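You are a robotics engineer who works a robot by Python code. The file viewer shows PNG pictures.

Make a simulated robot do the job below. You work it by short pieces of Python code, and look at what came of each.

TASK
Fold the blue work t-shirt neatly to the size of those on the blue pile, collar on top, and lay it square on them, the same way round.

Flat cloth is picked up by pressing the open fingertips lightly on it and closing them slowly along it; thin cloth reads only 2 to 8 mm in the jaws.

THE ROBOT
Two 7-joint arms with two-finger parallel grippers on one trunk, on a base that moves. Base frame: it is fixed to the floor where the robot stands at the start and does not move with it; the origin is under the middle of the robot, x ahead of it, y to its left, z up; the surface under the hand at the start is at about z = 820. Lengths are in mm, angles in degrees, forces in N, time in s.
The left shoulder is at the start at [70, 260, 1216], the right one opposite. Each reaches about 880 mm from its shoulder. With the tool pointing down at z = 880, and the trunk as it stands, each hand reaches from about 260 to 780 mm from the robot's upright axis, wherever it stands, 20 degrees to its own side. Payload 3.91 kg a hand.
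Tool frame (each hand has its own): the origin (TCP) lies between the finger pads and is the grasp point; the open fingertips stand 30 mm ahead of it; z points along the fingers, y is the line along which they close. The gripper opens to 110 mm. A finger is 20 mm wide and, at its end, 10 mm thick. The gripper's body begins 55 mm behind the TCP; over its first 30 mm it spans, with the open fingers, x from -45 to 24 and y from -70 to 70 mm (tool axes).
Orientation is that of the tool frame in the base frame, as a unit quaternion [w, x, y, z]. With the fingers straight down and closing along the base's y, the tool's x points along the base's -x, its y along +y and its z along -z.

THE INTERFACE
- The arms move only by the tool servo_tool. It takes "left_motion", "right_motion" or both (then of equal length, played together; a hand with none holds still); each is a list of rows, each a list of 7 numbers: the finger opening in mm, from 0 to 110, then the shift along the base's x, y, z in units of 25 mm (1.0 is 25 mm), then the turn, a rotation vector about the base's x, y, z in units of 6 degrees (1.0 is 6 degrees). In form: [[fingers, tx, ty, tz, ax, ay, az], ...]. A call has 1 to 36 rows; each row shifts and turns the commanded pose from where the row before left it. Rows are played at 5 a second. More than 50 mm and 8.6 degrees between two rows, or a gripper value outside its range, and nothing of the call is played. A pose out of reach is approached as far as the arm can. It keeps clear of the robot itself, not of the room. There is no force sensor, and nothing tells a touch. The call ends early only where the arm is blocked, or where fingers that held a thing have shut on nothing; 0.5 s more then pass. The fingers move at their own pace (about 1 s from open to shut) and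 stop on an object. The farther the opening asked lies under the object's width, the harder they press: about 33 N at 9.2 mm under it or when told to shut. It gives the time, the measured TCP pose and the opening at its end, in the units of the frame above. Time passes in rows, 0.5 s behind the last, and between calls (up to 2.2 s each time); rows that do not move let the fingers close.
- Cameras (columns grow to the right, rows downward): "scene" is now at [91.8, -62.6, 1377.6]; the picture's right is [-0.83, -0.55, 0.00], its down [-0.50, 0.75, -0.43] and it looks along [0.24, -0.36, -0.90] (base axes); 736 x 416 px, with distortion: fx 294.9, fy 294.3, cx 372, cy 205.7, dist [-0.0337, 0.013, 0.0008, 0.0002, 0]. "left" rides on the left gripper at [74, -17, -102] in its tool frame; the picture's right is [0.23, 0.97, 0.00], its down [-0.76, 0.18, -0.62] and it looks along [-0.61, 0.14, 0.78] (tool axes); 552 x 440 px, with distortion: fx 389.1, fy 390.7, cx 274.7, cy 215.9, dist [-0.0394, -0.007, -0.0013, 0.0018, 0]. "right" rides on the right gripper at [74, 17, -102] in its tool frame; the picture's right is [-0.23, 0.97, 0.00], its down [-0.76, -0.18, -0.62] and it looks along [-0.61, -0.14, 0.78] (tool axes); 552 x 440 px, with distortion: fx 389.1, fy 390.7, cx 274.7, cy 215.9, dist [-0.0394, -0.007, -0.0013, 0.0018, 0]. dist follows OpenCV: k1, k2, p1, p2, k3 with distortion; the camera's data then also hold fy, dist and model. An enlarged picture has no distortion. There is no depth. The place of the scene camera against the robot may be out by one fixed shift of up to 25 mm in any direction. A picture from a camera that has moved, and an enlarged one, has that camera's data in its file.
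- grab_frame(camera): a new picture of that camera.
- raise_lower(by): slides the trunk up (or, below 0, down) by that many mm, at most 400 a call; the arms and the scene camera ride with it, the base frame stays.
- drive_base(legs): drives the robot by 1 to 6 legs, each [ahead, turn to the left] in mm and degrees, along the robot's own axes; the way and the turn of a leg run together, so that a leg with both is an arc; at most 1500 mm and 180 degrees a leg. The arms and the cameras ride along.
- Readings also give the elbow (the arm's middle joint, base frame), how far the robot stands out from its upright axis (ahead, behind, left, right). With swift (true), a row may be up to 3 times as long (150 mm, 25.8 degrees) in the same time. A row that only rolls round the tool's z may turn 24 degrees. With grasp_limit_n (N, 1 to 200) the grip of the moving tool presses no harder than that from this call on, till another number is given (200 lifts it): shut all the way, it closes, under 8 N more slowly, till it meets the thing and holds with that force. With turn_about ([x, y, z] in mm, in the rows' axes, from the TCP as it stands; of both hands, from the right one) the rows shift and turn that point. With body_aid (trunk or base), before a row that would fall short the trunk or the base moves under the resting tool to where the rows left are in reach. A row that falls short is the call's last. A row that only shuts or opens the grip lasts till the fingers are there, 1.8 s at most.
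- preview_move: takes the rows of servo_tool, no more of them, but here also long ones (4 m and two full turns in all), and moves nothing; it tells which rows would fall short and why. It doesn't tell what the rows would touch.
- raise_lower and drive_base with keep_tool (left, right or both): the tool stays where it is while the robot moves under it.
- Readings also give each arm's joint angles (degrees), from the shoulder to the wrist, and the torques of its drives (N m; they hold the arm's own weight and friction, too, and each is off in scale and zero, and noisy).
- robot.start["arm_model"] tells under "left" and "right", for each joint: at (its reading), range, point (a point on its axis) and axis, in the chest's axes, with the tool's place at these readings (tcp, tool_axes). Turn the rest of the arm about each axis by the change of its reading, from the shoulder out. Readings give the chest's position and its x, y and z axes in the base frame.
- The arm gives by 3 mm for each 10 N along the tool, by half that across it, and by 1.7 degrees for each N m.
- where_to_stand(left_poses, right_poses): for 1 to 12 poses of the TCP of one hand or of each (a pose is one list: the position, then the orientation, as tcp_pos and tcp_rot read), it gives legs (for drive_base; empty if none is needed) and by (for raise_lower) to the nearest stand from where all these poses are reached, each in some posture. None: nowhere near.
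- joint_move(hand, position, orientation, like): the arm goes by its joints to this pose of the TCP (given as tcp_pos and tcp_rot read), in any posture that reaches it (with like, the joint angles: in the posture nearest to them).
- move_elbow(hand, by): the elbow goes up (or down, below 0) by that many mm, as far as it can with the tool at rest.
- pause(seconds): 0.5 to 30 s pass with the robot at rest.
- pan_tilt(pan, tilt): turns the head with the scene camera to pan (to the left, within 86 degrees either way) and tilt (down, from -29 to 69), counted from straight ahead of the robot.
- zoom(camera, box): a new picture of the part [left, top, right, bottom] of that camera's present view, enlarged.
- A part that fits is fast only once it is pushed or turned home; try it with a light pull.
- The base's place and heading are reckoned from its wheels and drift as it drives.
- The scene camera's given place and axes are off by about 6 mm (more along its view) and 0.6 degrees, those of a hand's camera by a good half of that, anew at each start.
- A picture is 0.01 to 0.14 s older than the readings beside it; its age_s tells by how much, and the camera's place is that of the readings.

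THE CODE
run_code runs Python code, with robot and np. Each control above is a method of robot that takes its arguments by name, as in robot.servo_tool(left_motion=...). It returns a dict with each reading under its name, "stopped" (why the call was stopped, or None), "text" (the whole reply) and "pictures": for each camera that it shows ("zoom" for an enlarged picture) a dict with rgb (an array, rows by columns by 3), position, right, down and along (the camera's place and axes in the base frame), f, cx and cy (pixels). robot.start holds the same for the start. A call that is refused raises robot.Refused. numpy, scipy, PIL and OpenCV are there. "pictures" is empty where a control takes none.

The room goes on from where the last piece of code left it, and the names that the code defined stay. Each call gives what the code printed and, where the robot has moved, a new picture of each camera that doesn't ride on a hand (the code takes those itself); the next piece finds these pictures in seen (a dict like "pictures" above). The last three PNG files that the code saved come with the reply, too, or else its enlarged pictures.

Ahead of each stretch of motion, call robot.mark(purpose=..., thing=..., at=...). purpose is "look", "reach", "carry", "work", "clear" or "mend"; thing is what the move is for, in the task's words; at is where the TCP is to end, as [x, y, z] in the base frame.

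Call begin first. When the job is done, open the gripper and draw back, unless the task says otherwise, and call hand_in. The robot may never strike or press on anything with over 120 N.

Request:
begin()

```text
The code runs in /workdir/runs/start0.
time: 0.0
left_tcp_pos: [456.6, -8.1, 1162.6]
left_tcp_rot: [-0.001, -0.001, 1.0, 0.001]
left_grip_width: 110.0
left_joint angles: [147.6, -8.4, -133.1, 99.7, -27.5, 48.4, -156.4]
left_joint torques: [15.57, 7.42, 1.8, -5.32, 0.0, -0.03, 0.01]
left_elbow: [287.0, 183.0, 1518.0]
right_tcp_pos: [414.4, -480.0, 1089.3]
right_tcp_rot: [0.001, 0.0, 1.0, 0.0]
right_grip_width: 110.0
right_joint angles: [-22.7, 128.3, 16.4, 115.7, -63.6, 26.2, 135.3]
right_joint torques: [13.86, 12.88, 6.08, -2.55, -0.21, -0.07, 0.04]
right_elbow: [191.0, -552.0, 1428.0]
trunk travel left (down, up): [-726.0, 214.0]
robot x, y, heading: [1.0, -2.3, -0.1]
stands out: [510.0, 280.0, 320.0, 640.0]
chest position: [0.2, -0.3, 1216.2]
chest axes: [[1.0, 0.0, -0.0002], [0.0, 1.0, 0.0002], [0.0002, -0.0002, 1.0]]
head pan, tilt: [-56.3, 64.3]
at 0 s; pictures: scene
```

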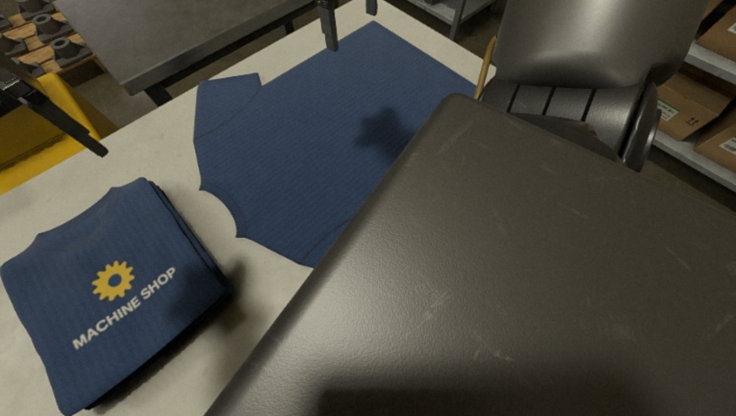

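```python
from PIL import Image
import json
print({k:v for k,v in robot.start.items() if k not in('pictures','text')})
for c in ['scene','left','right']:
    r=robot.grab_frame(camera=c)
    p=r['pictures'][c]
    print(c,{k:v for k,v in p.items() if k!='rgb'})
    Image.fromarray(p['rgb']).resize((p['rgb'].shape[1]*2,p['rgb'].shape[0]*2),Image.LANCZOS).save(f'{c}0.png')
```

```text
{'stopped': None, 'time': 0.0, 'left_tcp_pos': [456.6, -8.1, 1162.6], 'left_tcp_rot': [-0.001, -0.001, 1.0, 0.001], 'left_grip_width': 110.0, 'left_joint angles': [147.6, -8.4, -133.1, 99.7, -27.5, 48.4, -156.4], 'left_joint torques': [15.57, 7.42, 1.8, -5.32, 0.0, -0.03, 0.01], 'left_elbow': [287.0, 183.0, 1518.0], 'right_tcp_pos': [414.4, -480.0, 1089.3], 'right_tcp_rot': [0.001, 0.0, 1.0, 0.0], 'right_grip_width': 110.0, 'right_joint angles': [-22.7, 128.3, 16.4, 115.7, -63.6, 26.2, 135.3], 'right_joint torques': [13.86, 12.88, 6.08, -2.55, -0.21, -0.07, 0.04], 'right_elbow': [191.0, -552.0, 1428.0], 'trunk travel left (down, up)': [-726.0, 214.0], 'robot x, y, heading': [1.0, -2.3, -0.1], 'stands out': [510.0, 280.0, 320.0, 640.0], 'chest position': [0.2, -0.3, 1216.2], 'chest axes': [[1.0, 0.0, -0.0002], [0.0, 1.0, 0.0002], [0.0002, -0.0002, 1.0]], 'head pan, tilt': [-56.3, 64.3], 'arm_model': {'left': {'at': [147.6, -8.38, -133.09, 99.73, -27.55, 48.43, -156.39], 'range': [[-66.0, 170.0], [-23.0, 147.0], [-147.0, 147.0], [2.0, 144.0], [-84.0, 84.0], [-115.0, 115.0], [-172.0, 172.0]], 'point': [[69.8, 188.1, 0.0], [69.8, 260.4, 0.0], [130.0, 243.9, 94.9], [286.5, 183.0, 302.0], [403.5, 15.2, 188.2], [456.6, -7.9, 136.6], [456.5, -7.8, 81.6]], 'axis': [[0.0, -1.0, 0.0002], [-0.8445, 0.0001, 0.5356], [-0.5299, 0.1455, -0.8355], [0.6699, 0.6759, -0.3072], [-0.6102, 0.2655, -0.7465], [0.3984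, 0.9172, 0.0005], [0.0021, -0.0015, 1.0]], 'slides': [False, False, False, False, False, False, False], 'tcp': [456.2, -7.6, -53.4], 'tool_axes': [[-1.0, -0.0023, 0.0021], [-0.0023, 1.0, 0.0015], [-0.0021, 0.0015, -1.0]]}, 'right': {'at': [-22.71, 128.33, 16.39, 115.72, -63.56, 26.18, 135.32], 'range': [[-66.0, 170.0], [-23.0, 147.0], [-147.0, 147.0], [2.0, 144.0], [-84.0, 84.0], [-115.0, 115.0], [-172.0, 172.0]], 'point': [[69.8, -187.5, 0.1], [69.8, -259.9, 0.1], [97.0, -348.9, 65.1], [190.5, -551.2, 211.6], [389.0, -455.2, 133.0], [413.5, -479.3, 63.5], [413.7, -479.4, 8.5]], 'axis': [[0.0, -1.0, 0.0002], [-0.9226, 0.0001, 0.3859], [0.2393, -0.7843, 0.5724], [0.0301, 0.5952, 0.803], [0.6368, -0.6306, 0.4436], [0.7032, 0.711, 0.0011], [0.0027, -0.001, -1.0]], 'slides': [False, False, False, False, False, False, False], 'tcp': [414.0, -479.5, -126.5], 'tool_axes': [[-1.0, 0.0001, -0.0027], [0.0001, 1.0, -0.001], [0.0027, -0.001, -1.0]]}}}
scene {'position': array([  91.8,  -62.6, 1377.6]), 'right': array([-0.8319, -0.5549,  0.    ]), 'down': array([-0.5001,  0.7498, -0.4332]), 'along': array([ 0.2404, -0.3604, -0.9013]), 'f': 294.9, 'cx': 372.0, 'cy': 205.7, 'fy': 294.3, 'dist': array([-0.0337,  0.013 ,  0.0008,  0.0002,  0.    ]), 'model': 'radial', 'age_s': 0.077}
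left {'position': array([ 382.8,  -25.6, 1265. ]), 'right': array([-0.2298,  0.9732,  0.0022]), 'down': array([0.7629, 0.1787, 0.6214]), 'along': array([ 0.6044,  0.1446, -0.7835]), 'f': 389.1, 'cx': 274.7, 'cy': 215.9, 'fy': 390.7, 'dist': array([-0.0394, -0.007 , -0.0013,  0.0018,  0.    ]), 'model': 'radial', 'age_s': 0.09}
right {'position': array([ 340.8, -463. , 1191.6]), 'right': array([ 2.270e-01,  9.739e-01, -2.000e-04]), 'down': array([ 0.7603, -0.1771,  0.6249]), 'along': array([ 0.6085, -0.142 , -0.7806]), 'f': 389.1, 'cx': 274.7, 'cy': 215.9, 'fy': 390.7, 'dist': array([-0.0394, -0.007 , -0.0013,  0.0018,  0.    ]), 'model': 'radial', 'age_s': 0.087}
at 0 s; pictures: scene0.png, left0.png, right0.png
```

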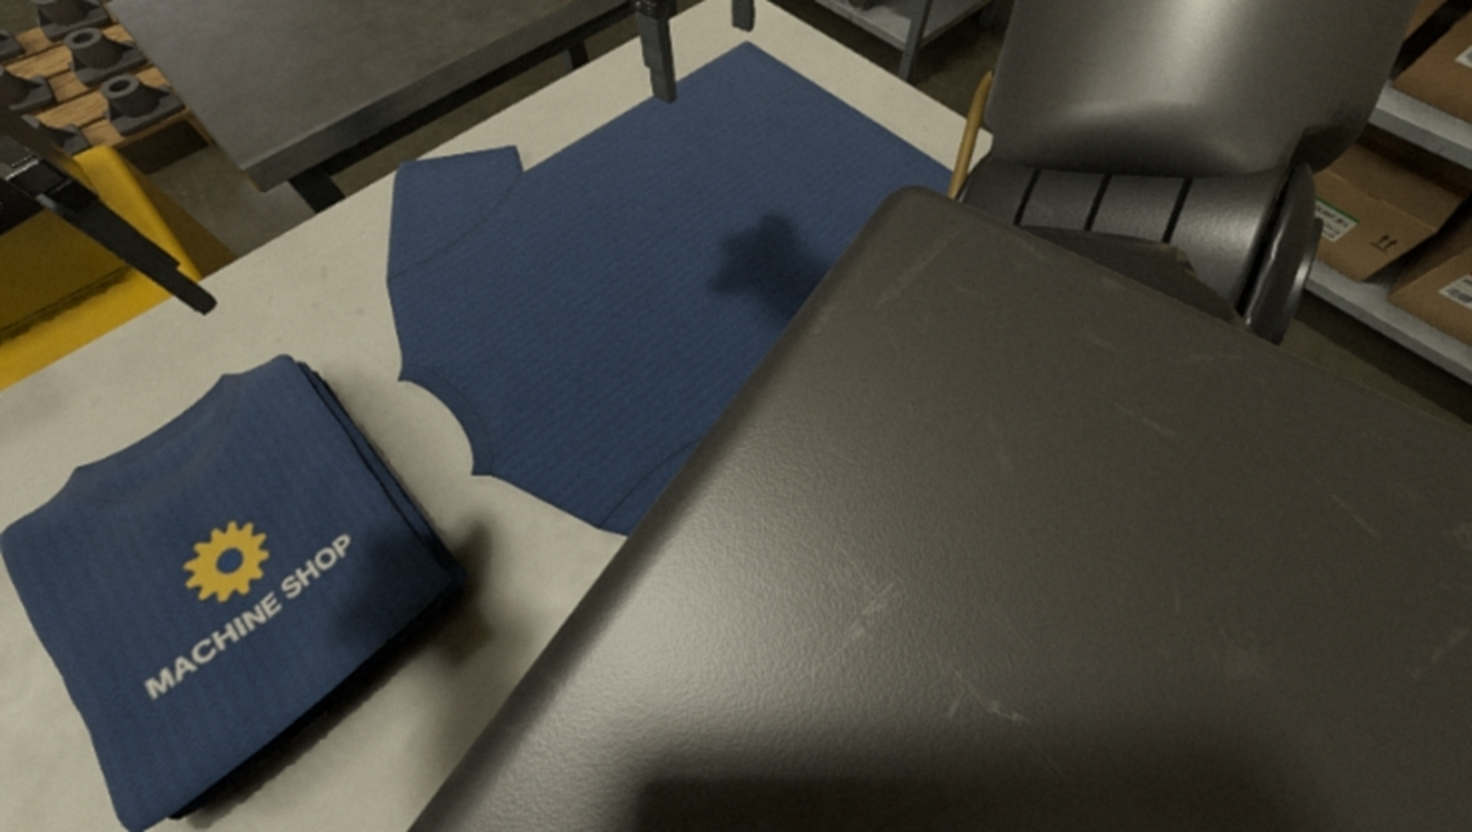

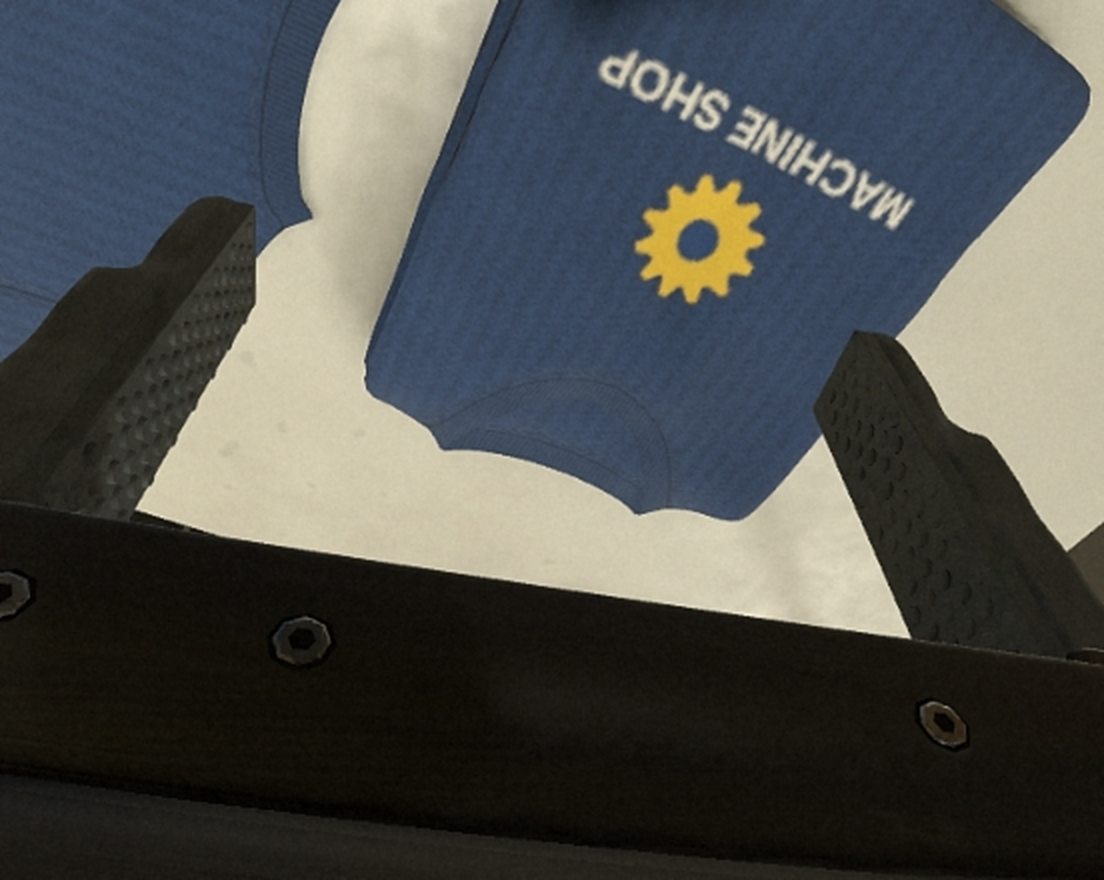

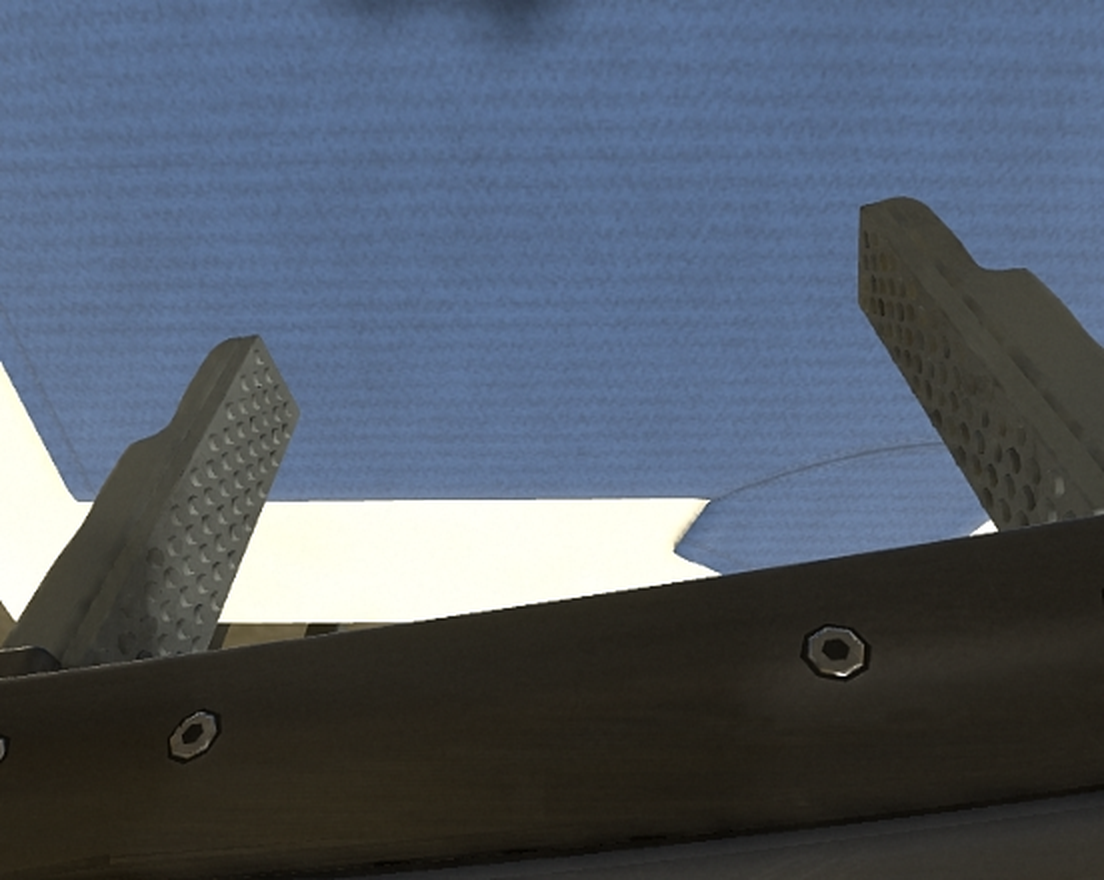

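```python
import cv2
from PIL import ImageDraw
def proj(p,P):
    P=np.asarray(P,float); d=P-p['position']
    z=d@p['along']; x=d@p['right']/z; y=d@p['down']/z
    k=p.get('dist',None)
    if k is not None and len(k):
        k1,k2,p1,p2,k3=k; r2=x*x+y*y; rad=1+k1*r2+k2*r2**2+k3*r2**3
        xd=x*rad+2*p1*x*y+p2*(r2+2*x*x); yd=y*rad+p1*(r2+2*y*y)+2*p2*x*y
        bad=(r2>3.0)|(z<=0)
    else: xd,yd=x,y; bad=z<=0
    u=p['cx']+p['f']*xd; v=p['cy']+p.get('fy',p['f'])*yd
    u=np.where(bad,-1e4,u); v=np.where(bad,-1e4,v)
    return np.stack([u,v],-1)
def ray(p,u,v):
    k=p.get('dist',None)
    K=np.array([[p['f'],0,p['cx']],[0,p.get('fy',p['f']),p['cy']],[0,0,1]])
    x,y=cv2.undistortPoints(np.array([[[u,v]]],float),K,np.array(k,float) if k is not None else None)[0,0]
    d=p['along']+x*p['right']+y*p['down']; return d/np.linalg.norm(d)
def hit(p,u,v,z=820):
    d=ray(p,u,v); return p['position']+d*(z-p['position'][2])/d[2]
def ortho(p,z=820,xr=(0,900),yr=(-1000,500),s=1.0,grid=100,name=None,gain=1.0):
    # picture up = +x, picture left = +y
    xs=np.arange(xr[1],xr[0],-1/s); ys=np.arange(yr[1],yr[0],-1/s)
    X,Y=np.meshgrid(xs,ys,indexing='ij')
    uv=proj(p,np.stack([X,Y,np.full_like(X,z)],-1)).astype(np.float32)
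    im=cv2.remap(p['rgb'],uv[...,0],uv[...,1],cv2.INTER_CUBIC)
    if gain!=1: im=np.clip(im.astype(float)*gain,0,255).astype(np.uint8)
    I=Image.fromarray(im); D=ImageDraw.Draw(I,'RGBA')
    if grid:
        for x in range(int(np.ceil(xr[0]/grid))*grid,int(xr[1]),grid):
            r=(xr[1]-x)*s; D.line([(0,r),(I.width,r)],fill=(255,255,0,70)); D.text((2,r),str(x),fill=(255,80,80,255))
        for y in range(int(np.ceil(yr[0]/grid))*grid,int(yr[1]),grid):
            c=(yr[1]-y)*s; D.line([(c,0),(c,I.height)],fill=(255,255,0,70)); D.text((c+2,2),str(y),fill=(255,80,80,255))
    if name: I.save(name)
    return I
P0={c:robot.grab_frame(camera=c)['pictures'][c] for c in ['scene','left','right']}
for c in P0: ortho(P0[c],name=f'o_{c}.png')
```

```text
at 0 s; pictures: o_scene.png, o_left.png, o_right.png
```

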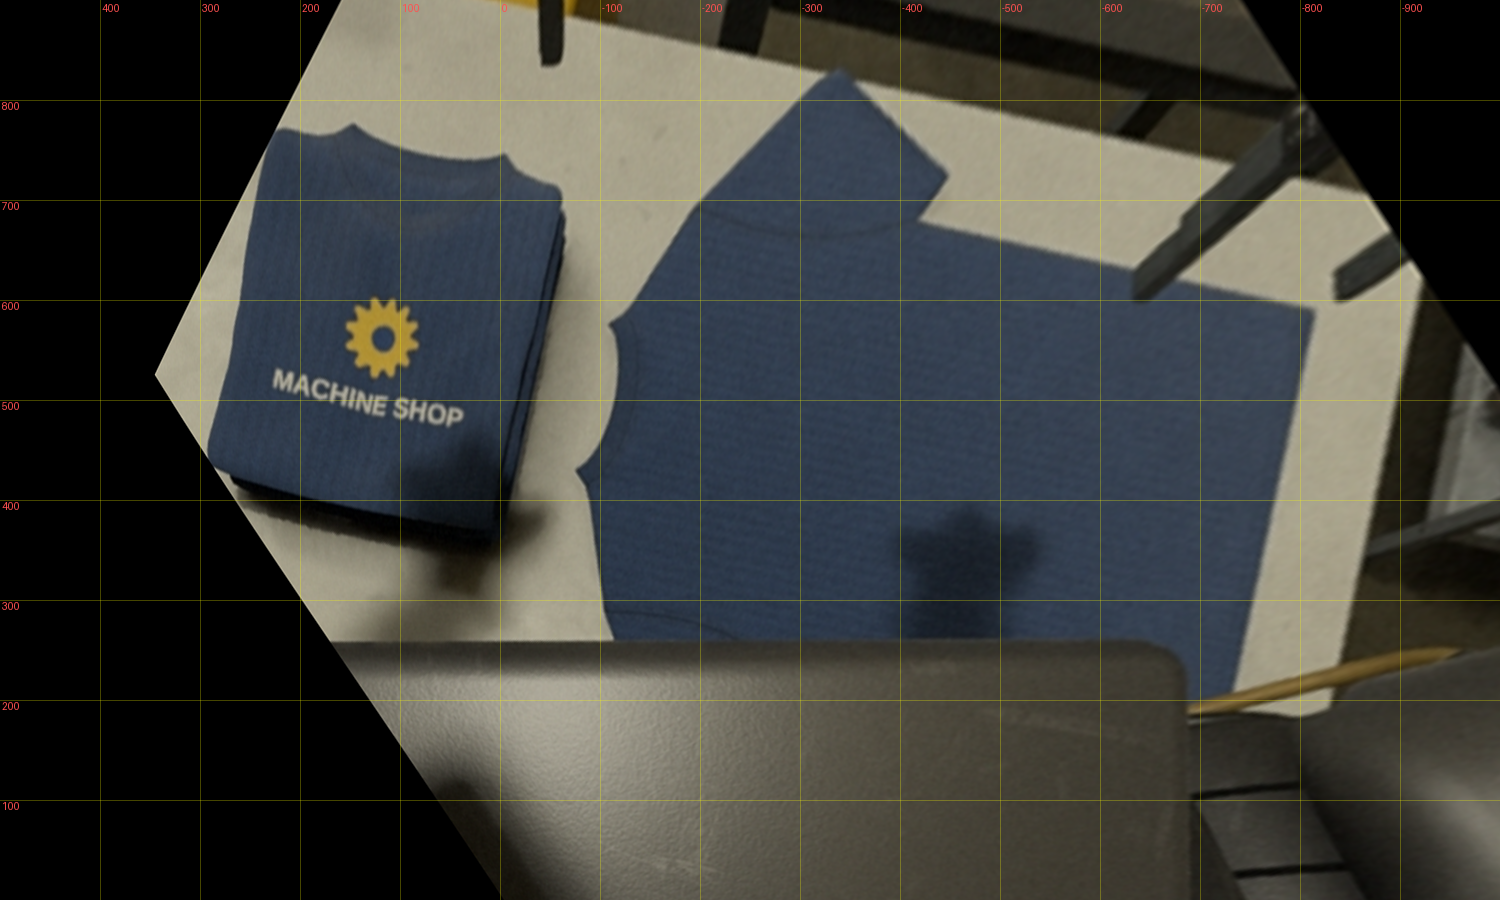

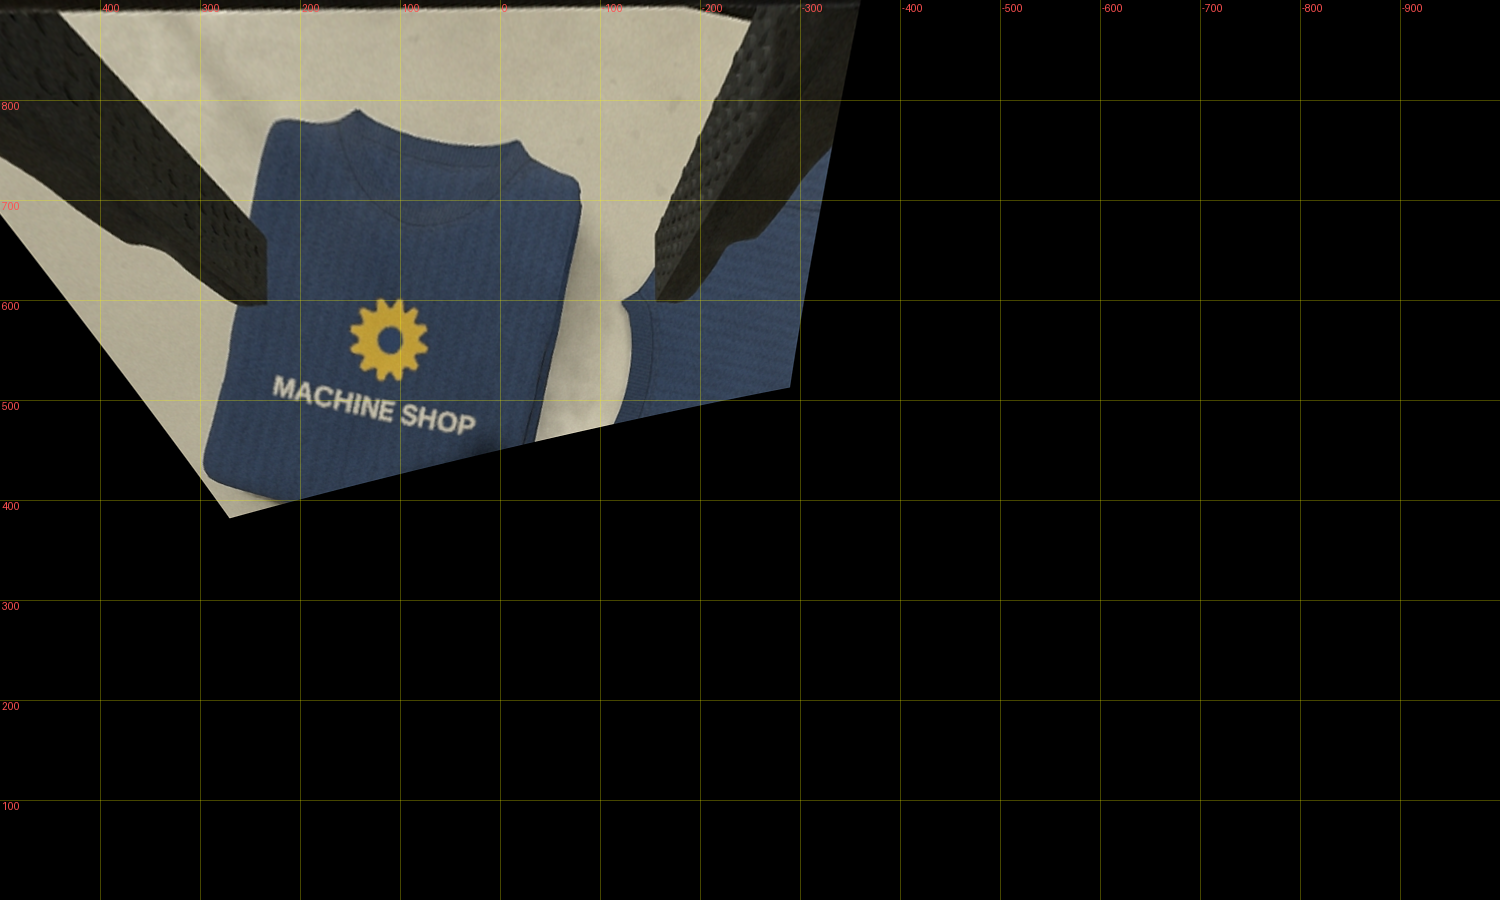

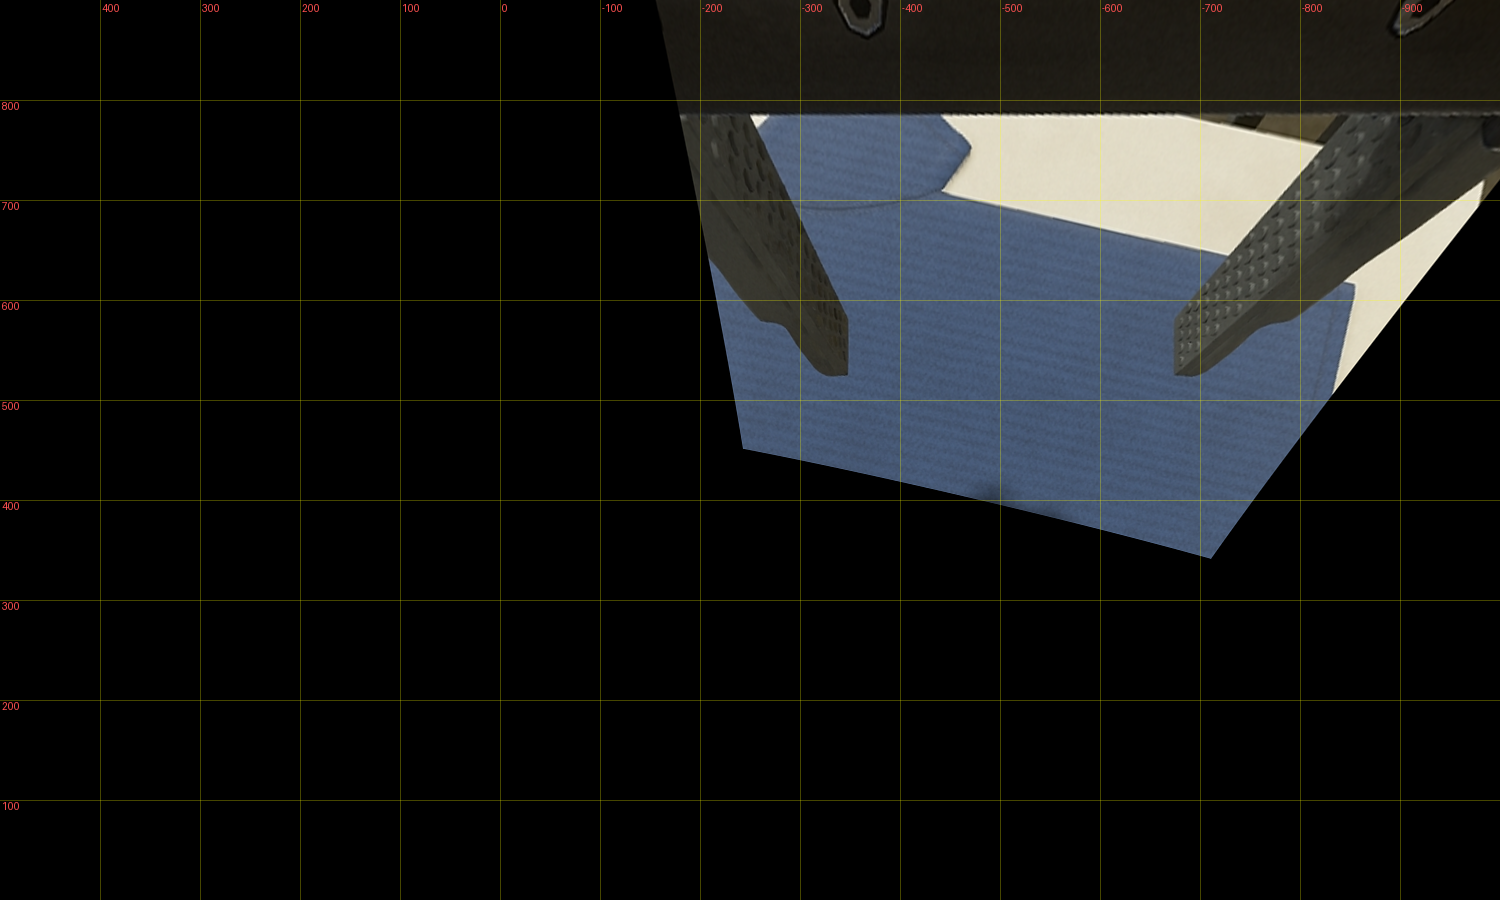

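```python
robot.mark(purpose="look",thing="blue pile and table",at=[456.6,-8.1,1162.6])
r=robot.pan_tilt(pan=10,tilt=52)
print(r['text'])
p=r['pictures']['scene']; P1=p
Image.fromarray(p['rgb']).resize((1472,832),Image.LANCZOS).save('s.png')
ortho(p,xr=(0,1300),yr=(-1000,1200),s=0.7,name='o.png')
```

```text
time: 1.8
left_tcp_pos: [456.6, -8.1, 1162.7]
left_tcp_rot: [-0.001, -0.001, 1.0, 0.001]
left_grip_width: 110.0
left_joint angles: [147.6, -8.4, -133.1, 99.7, -27.5, 48.4, -156.4]
left_joint torques: [15.43, 7.33, 1.79, -5.41, -0.01, -0.04, -0.02]
left_elbow: [287.0, 183.0, 1518.0]
right_tcp_pos: [414.4, -480.0, 1089.3]
right_tcp_rot: [0.001, 0.0, 1.0, 0.0]
right_grip_width: 110.0
right_joint angles: [-22.7, 128.3, 16.4, 115.7, -63.6, 26.2, 135.3]
right_joint torques: [13.57, 13.14, 6.3, -2.93, -0.21, -0.03, 0.03]
right_elbow: [191.0, -552.0, 1428.0]
trunk travel left (down, up): [-726.0, 214.0]
robot x, y, heading: [1.0, -2.3, -0.1]
stands out: [510.0, 280.0, 320.0, 640.0]
chest position: [0.2, -0.3, 1216.2]
chest axes: [[1.0, 0.0, -0.0001], [0.0, 1.0, 0.0002], [0.0001, -0.0002, 1.0]]
head pan, tilt: [9.9, 52.0]
Traceback (most recent call last):
  File "code3", line 5, in <module>
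    p=r['pictures']['scene']; P1=p
      ~~~~~~~~~~~~~^^^^^^^^^
KeyError: 'scene'
at 2 s; pictures: scene
```

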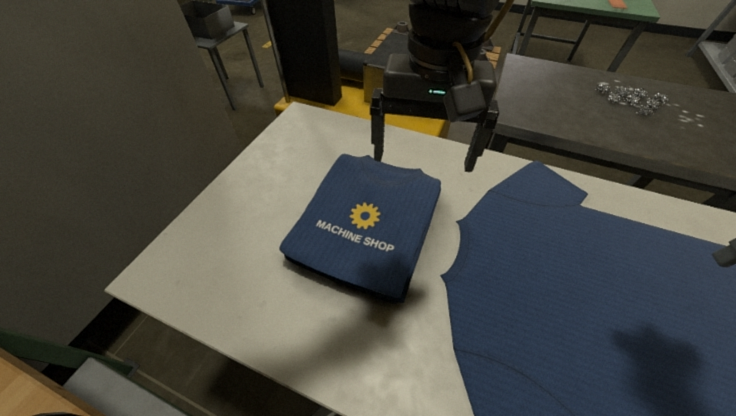

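```python
def G(c): return robot.grab_frame(camera=c)['pictures'][c]
p=G('scene'); P1=p
print({k:v for k,v in p.items() if k!='rgb'})
Image.fromarray(p['rgb']).resize((1472,832),Image.LANCZOS).save('s.png')
ortho(p,xr=(0,1300),yr=(-1000,1000),s=0.75,name='o.png')
```

```text
{'position': array([ 142.9,   15.9, 1395.8]), 'right': array([ 1.723e-01, -9.850e-01, -3.000e-04]), 'down': array([-0.7766, -0.1357, -0.6153]), 'along': array([ 0.606 ,  0.1062, -0.7883]), 'f': 294.9, 'cx': 372.0, 'cy': 205.7, 'fy': 294.3, 'dist': array([-0.0337,  0.013 ,  0.0008,  0.0002,  0.    ]), 'model': 'radial', 'age_s': 0.083}
at 2 s; pictures: s.png, o.png
```

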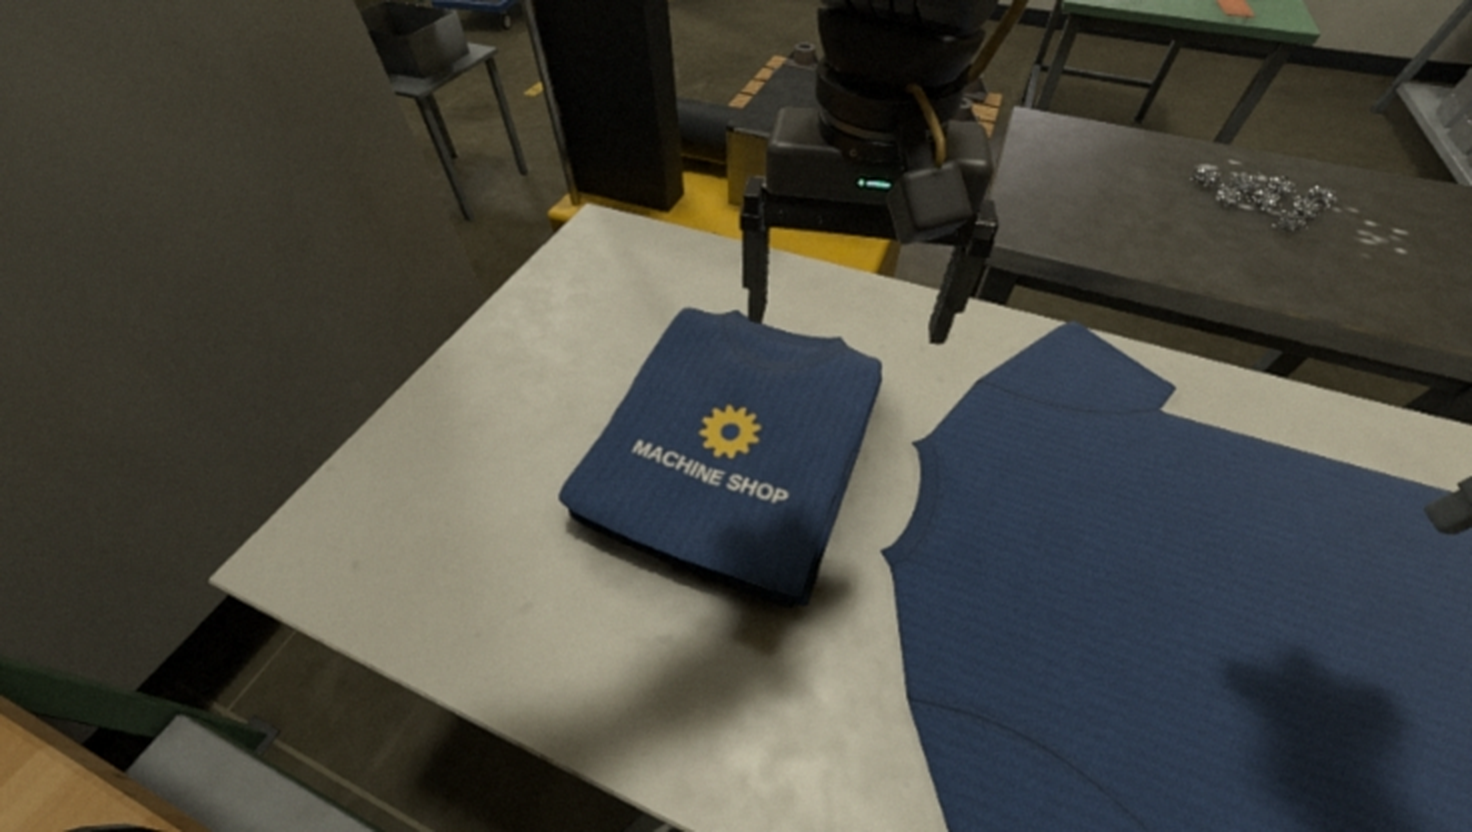

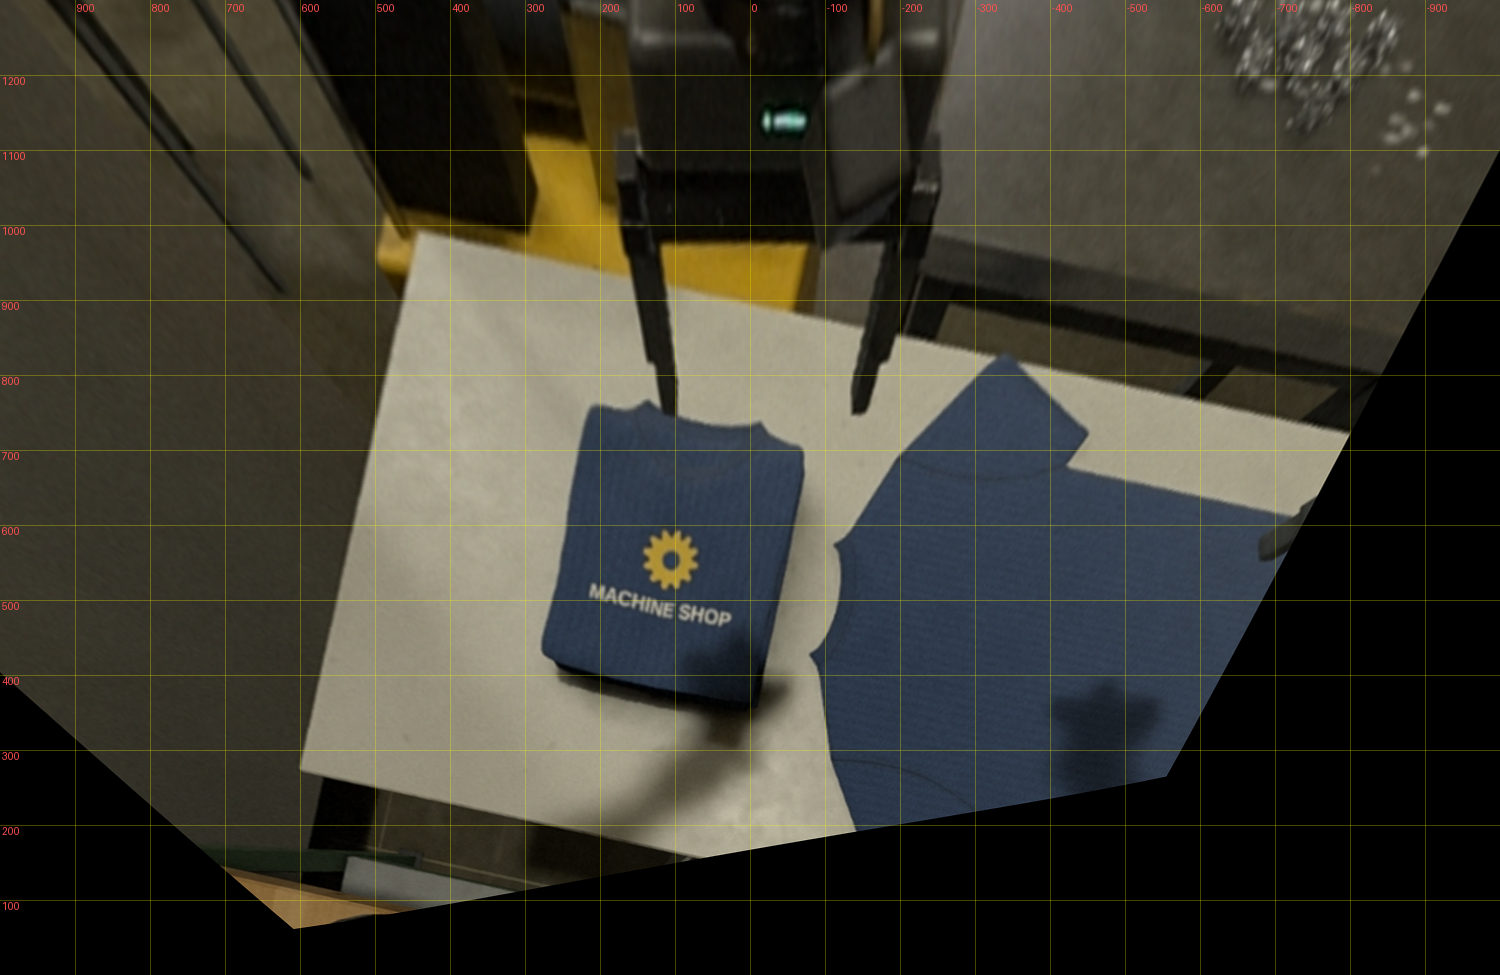

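```python
Z={}
for n,(c,b) in {'pile':('scene',[260,135,480,315]),'fing':('scene',[350,80,520,190]),'slv':('scene',[440,145,620,255])}.items():
    z=robot.zoom(camera=c,box=b)['pictures']['zoom']; Z[n]=z
    print(n,z['rgb'].shape,{k:v for k,v in z.items() if k!='rgb'})
    im=(255*(z['rgb']/255.)**0.7).astype(np.uint8)
    Image.fromarray(im).save(f'z_{n}.png')
```

```text
pile (416, 736, 3) {'position': array([ 142.9,   15.9, 1395.8]), 'right': array([ 1.723e-01, -9.850e-01, -3.000e-04]), 'down': array([-0.7766, -0.1357, -0.6153]), 'along': array([ 0.606 ,  0.1062, -0.7883]), 'f': 675.0, 'cx': 372.7, 'cy': 163.3, 'age_s': 0.083}
fing (416, 736, 3) {'position': array([ 142.9,   15.9, 1395.8]), 'right': array([ 1.723e-01, -9.850e-01, -3.000e-04]), 'down': array([-0.7766, -0.1357, -0.6153]), 'along': array([ 0.606 ,  0.1062, -0.7883]), 'f': 1095.8, 'cx': 130.6, 'cy': 474.5, 'age_s': 0.083}
slv (416, 736, 3) {'position': array([ 142.9,   15.9, 1395.8]), 'right': array([ 1.723e-01, -9.850e-01, -3.000e-04]), 'down': array([-0.7766, -0.1357, -0.6153]), 'along': array([ 0.606 ,  0.1062, -0.7883]), 'f': 1093.3, 'cx': -226.6, 'cy': 230.1, 'age_s': 0.083}
at 2 s; pictures: z_pile.png, z_fing.png, z_slv.png
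```

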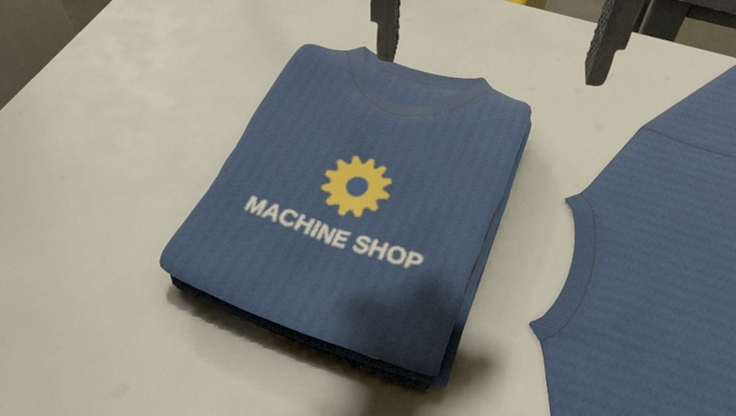

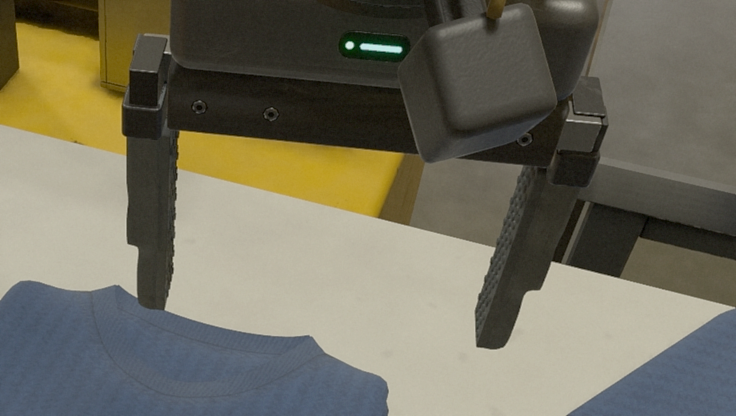

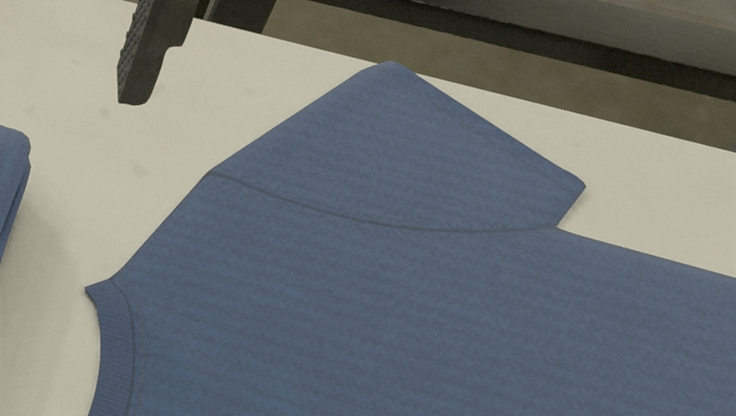

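```python
from scipy.optimize import least_squares
from scipy.spatial.transform import Rotation as R
def h(u,v): return ((u+0.5)/2-0.5,(v+0.5)/2-0.5)
cams={'s0':P0['scene'],'l0':P0['left'],'r0':P0['right'],'zp':Z['pile'],'zf':Z['fing'],'zs':Z['slv'],'s1':P1}
obs={'A':{'s0':h(399,380),'l0':h(313,218),'zs':(85,288),'zp':(566,199)},
'B':{'s0':h(472,474),'zp':(530,323)},
'C':{'s0':h(523,171),'r0':h(711,499),'zs':(557,227)},
'D':{'s0':h(516,146),'r0':h(674,551),'zs':(586,186)},
'E':{'s0':h(748,42),'r0':h(77,500)},
'S':{'s0':h(387,279),'zs':(210,171),'zp':(643,128)},
'F':{'s0':h(228,562),'l0':h(699,239),'zp':(356,187)},
'G1':{'s0':h(76,467),'l0':h(639,514),'zp':(363,47),'zf':(119,285)},
'G2':{'s0':h(224,375),'l0':h(443,449),'zp':(484,78),'zf':(311,336)},
'M':{'s0':h(153,699),'l0':h(913,199),'zp':(244,208)},
}
flat=['A','B','C','D','E','S']
known=[([446.6,-63.1,1132.6],'zf',(476,347)),([446.6,-63.1,1132.6],'l0',h(255,205)),([446.6,46.9,1132.6],'l0',h(855,331)),
       ([404.4,-425,1059.3],'r0',h(861,207)),([404.4,-535,1059.3],'r0',h(259,335))]
def adj(p,par,kind):
    q=dict(p); M=np.stack([p['right'],p['down'],p['along']],1)
    sh,rv=par[:3],par[3:6]
    M2=M@R.from_rotvec(np.radians(rv)).as_matrix()
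    q['right'],q['down'],q['along']=M2.T
    q['position']=p['position']+(sh if kind=='s' else M@sh)+(M@par[6:9] if len(par)>6 else 0)
    return q
names=list(obs)
def unpack(x):
    cp={'s':x[:9],'l':x[9:15],'r':x[15:21]}; zt=x[21]; pts=x[22:].reshape(-1,3); return cp,zt,pts
def cam(k,cp):
    kind='s' if k[0] in 'sz' else k[0]
    return adj(cams[k],cp[kind],kind)
def res(x):
    cp,zt,pts=unpack(x); r=[]
    for n,P in zip(names,pts):
        for k,uv in obs[n].items():
            r+=list((proj(cam(k,cp),P)-uv)/(1.2 if k[0]=='z' else 0.7))
        if n in flat: r.append((P[2]-zt)/0.7)
    for P,k,uv in known: r+=list((proj(cam(k,cp),P)-uv)/2.5)
    r+=list(cp['s'][:3]/14)+list(cp['s'][3:6]/0.4)+list(cp['s'][6:9]/4)
    for k in 'lr': r+=list(cp[k][:3]/2)+list(cp[k][3:]/0.25)
    r.append((zt-822)/8)
    return np.array(r)
x0=np.r_[np.zeros(21),822,np.concatenate([hit(cams['s0'],*obs[n]['s0']) for n in names])]
sol=least_squares(res,x0); cp,zt,pts=unpack(sol.x)
np.set_printoptions(precision=1,suppress=True)
cov=np.linalg.inv(sol.jac.T@sol.jac)
print(cp,zt,np.sqrt(cov[21,21])); print(dict(zip(names,pts))); print(sol.fun)
```

```text
{'s': array([ 7.1, -7.6, 11.6,  0.2, -0. , -0.1, -0.2, -4.3,  1.5]), 'l': array([-1.2, -0.9,  3.7,  0. , -0.1,  0.2]), 'r': array([-1.1, -2.5,  3.8, -0.1,  0.1,  0.1])} 819.1374078352545 2.5628399944368194
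{'A': array([ 598.8, -121.5,  819.1]), 'B': array([449. , -88.8, 819.1]), 'C': array([ 707.2, -440.8,  819.1]), 'D': array([ 750.3, -470.8,  819.2]), 'E': array([ 612.8, -849.3,  819.1]), 'S': array([ 718.4, -209.8,  819.1]), 'F': array([540.1,  93.6, 869.7]), 'G1': array([747.8, 123.2, 864.6]), 'G2': array([724.2, -20.1, 859.8]), 'M': array([491.8, 193.1, 874.5])}
[-0.9  0.3 -0.3  0.   0.4  0.2 -0.5  0.2 -0.1 -0.1  0.   0.   0.  -0.
  0.8 -0.1  0.1  0.4 -0.2  0.1  0.   0.3  0.  -0.1  0.  -0.2 -0.1  0.1
  0.3 -0.6  0.2 -0.2 -0.   0.   1.1  0.6  0.2 -0.3 -0.9 -0.   0.6 -0.3
  0.5  0.2  0.1 -0.3 -0.3  0.3 -0.6 -0.6  1.5 -0.4 -1.1 -0.1 -0.1 -0.6
 -0.   0.  -0.2  0.1 -0.1  0.2 -0.1 -0.3  0.4  0.5  0.4  1.  -0.3 -0.7
  1.  -0.  -1.7 -0.5 -1.4 -0.3  1.1 -0.6  0.5 -0.5  0.8  0.5 -0.  -0.2
 -0.  -1.1  0.4 -0.6 -0.5  1.9  0.1 -0.5  0.9 -0.6 -1.2  1.9 -0.2  0.4
  0.4 -0.4]
at 2 s; pictures: none, as the robot has not moved
```

```python
CP=cp; HEAD=[0.0]
def fix(p,c):
    if c=='scene':
        par=CP['s'].copy(); par[:3]=R.from_euler('z',HEAD[0],degrees=True).apply(par[:3]); return adj(p,par,'s')
    return adj(p,CP[c[0]],c[0])
def GF(c): return fix(G(c),c)
TH=np.degrees(np.arctan2(*(lambda d:(-d[0],d[1]))(pts[2]-pts[4])))
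print('side edge angle',TH, 'collar', np.degrees(np.arctan2(pts[0][1]-pts[1][1],pts[0][0]-pts[1][0])))
TH=-12.8
def setTH(t):
    global e1,e2,RT,TH
    TH=t; e1=np.array([np.cos(np.radians(t)),np.sin(np.radians(t)),0]); e2=np.array([-e1[1],e1[0],0]); RT=np.stack([e1,e2,[0,0,1]],1)
setTH(TH)
def W(a,b,z): return RT@np.array([a,b,z],float)
def T(P): return np.asarray(P,float)@RT
def orthoT(p,z=820,ar=(50,1000),br=(-850,650),s=1.0,grid=50,name=None,gam=0.75,pl=()):
    As=np.arange(ar[1],ar[0],-1/s); Bs=np.arange(br[1],br[0],-1/s)
    A,B=np.meshgrid(As,Bs,indexing='ij')
    uv=proj(p,np.stack([A,B,np.full_like(A,z)],-1)@RT.T).astype(np.float32)
    im=cv2.remap(p['rgb'],uv[...,0],uv[...,1],cv2.INTER_CUBIC)
    im=(255*(im/255.)**gam).astype(np.uint8)
    I=Image.fromarray(im); D=ImageDraw.Draw(I,'RGBA')
    if grid:
        for x in range(int(np.ceil(ar[0]/grid))*grid,int(ar[1]),grid):
            r=(ar[1]-x)*s; D.line([(0,r),(I.width,r)],fill=(255,255,0,70 if x%100==0 else 30)); D.text((2,r),str(x),fill=(255,60,60,255))
        for y in range(int(np.ceil(br[0]/grid))*grid,int(br[1]),grid):
            c=(br[1]-y)*s; D.line([(c,0),(c,I.height)],fill=(255,255,0,70 if y%100==0 else 30)); D.text((c+2,2),str(y),fill=(255,60,60,255))
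    for L in pl: D.line([((br[1]-b)*s,(ar[1]-a)*s) for a,b in L],fill=(255,0,0,200))
    if name: I.save(name)
    return I
print({n:T(P) for n,P in zip(names,pts)})
orthoT(fix(P0['scene'],'scene'),z=819,name='a.png')
orthoT(fix(P1,'scene'),z=819,name='b.png')
orthoT(fix(Z['pile'],'scene'),z=866,ar=(300,780),br=(0,450),s=2,name='c.png')
```

```text
side edge angle -13.023047530249714 collar -12.311068077691568
{'A': array([610.8,  14.2, 819.1]), 'B': array([457.6,  12.9, 819.1]), 'C': array([ 787.3, -273.1,  819.1]), 'D': array([ 836. , -292.9,  819.2]), 'E': array([ 785.7, -692.4,  819.1]), 'S': array([747. , -45.5, 819.1]), 'F': array([505.9, 211. , 869.7]), 'G1': array([701.9, 285.8, 864.6]), 'G2': array([710.7, 140.9, 859.8]), 'M': array([436.8, 297.2, 874.5])}
at 2 s; pictures: a.png, b.png, c.png
```

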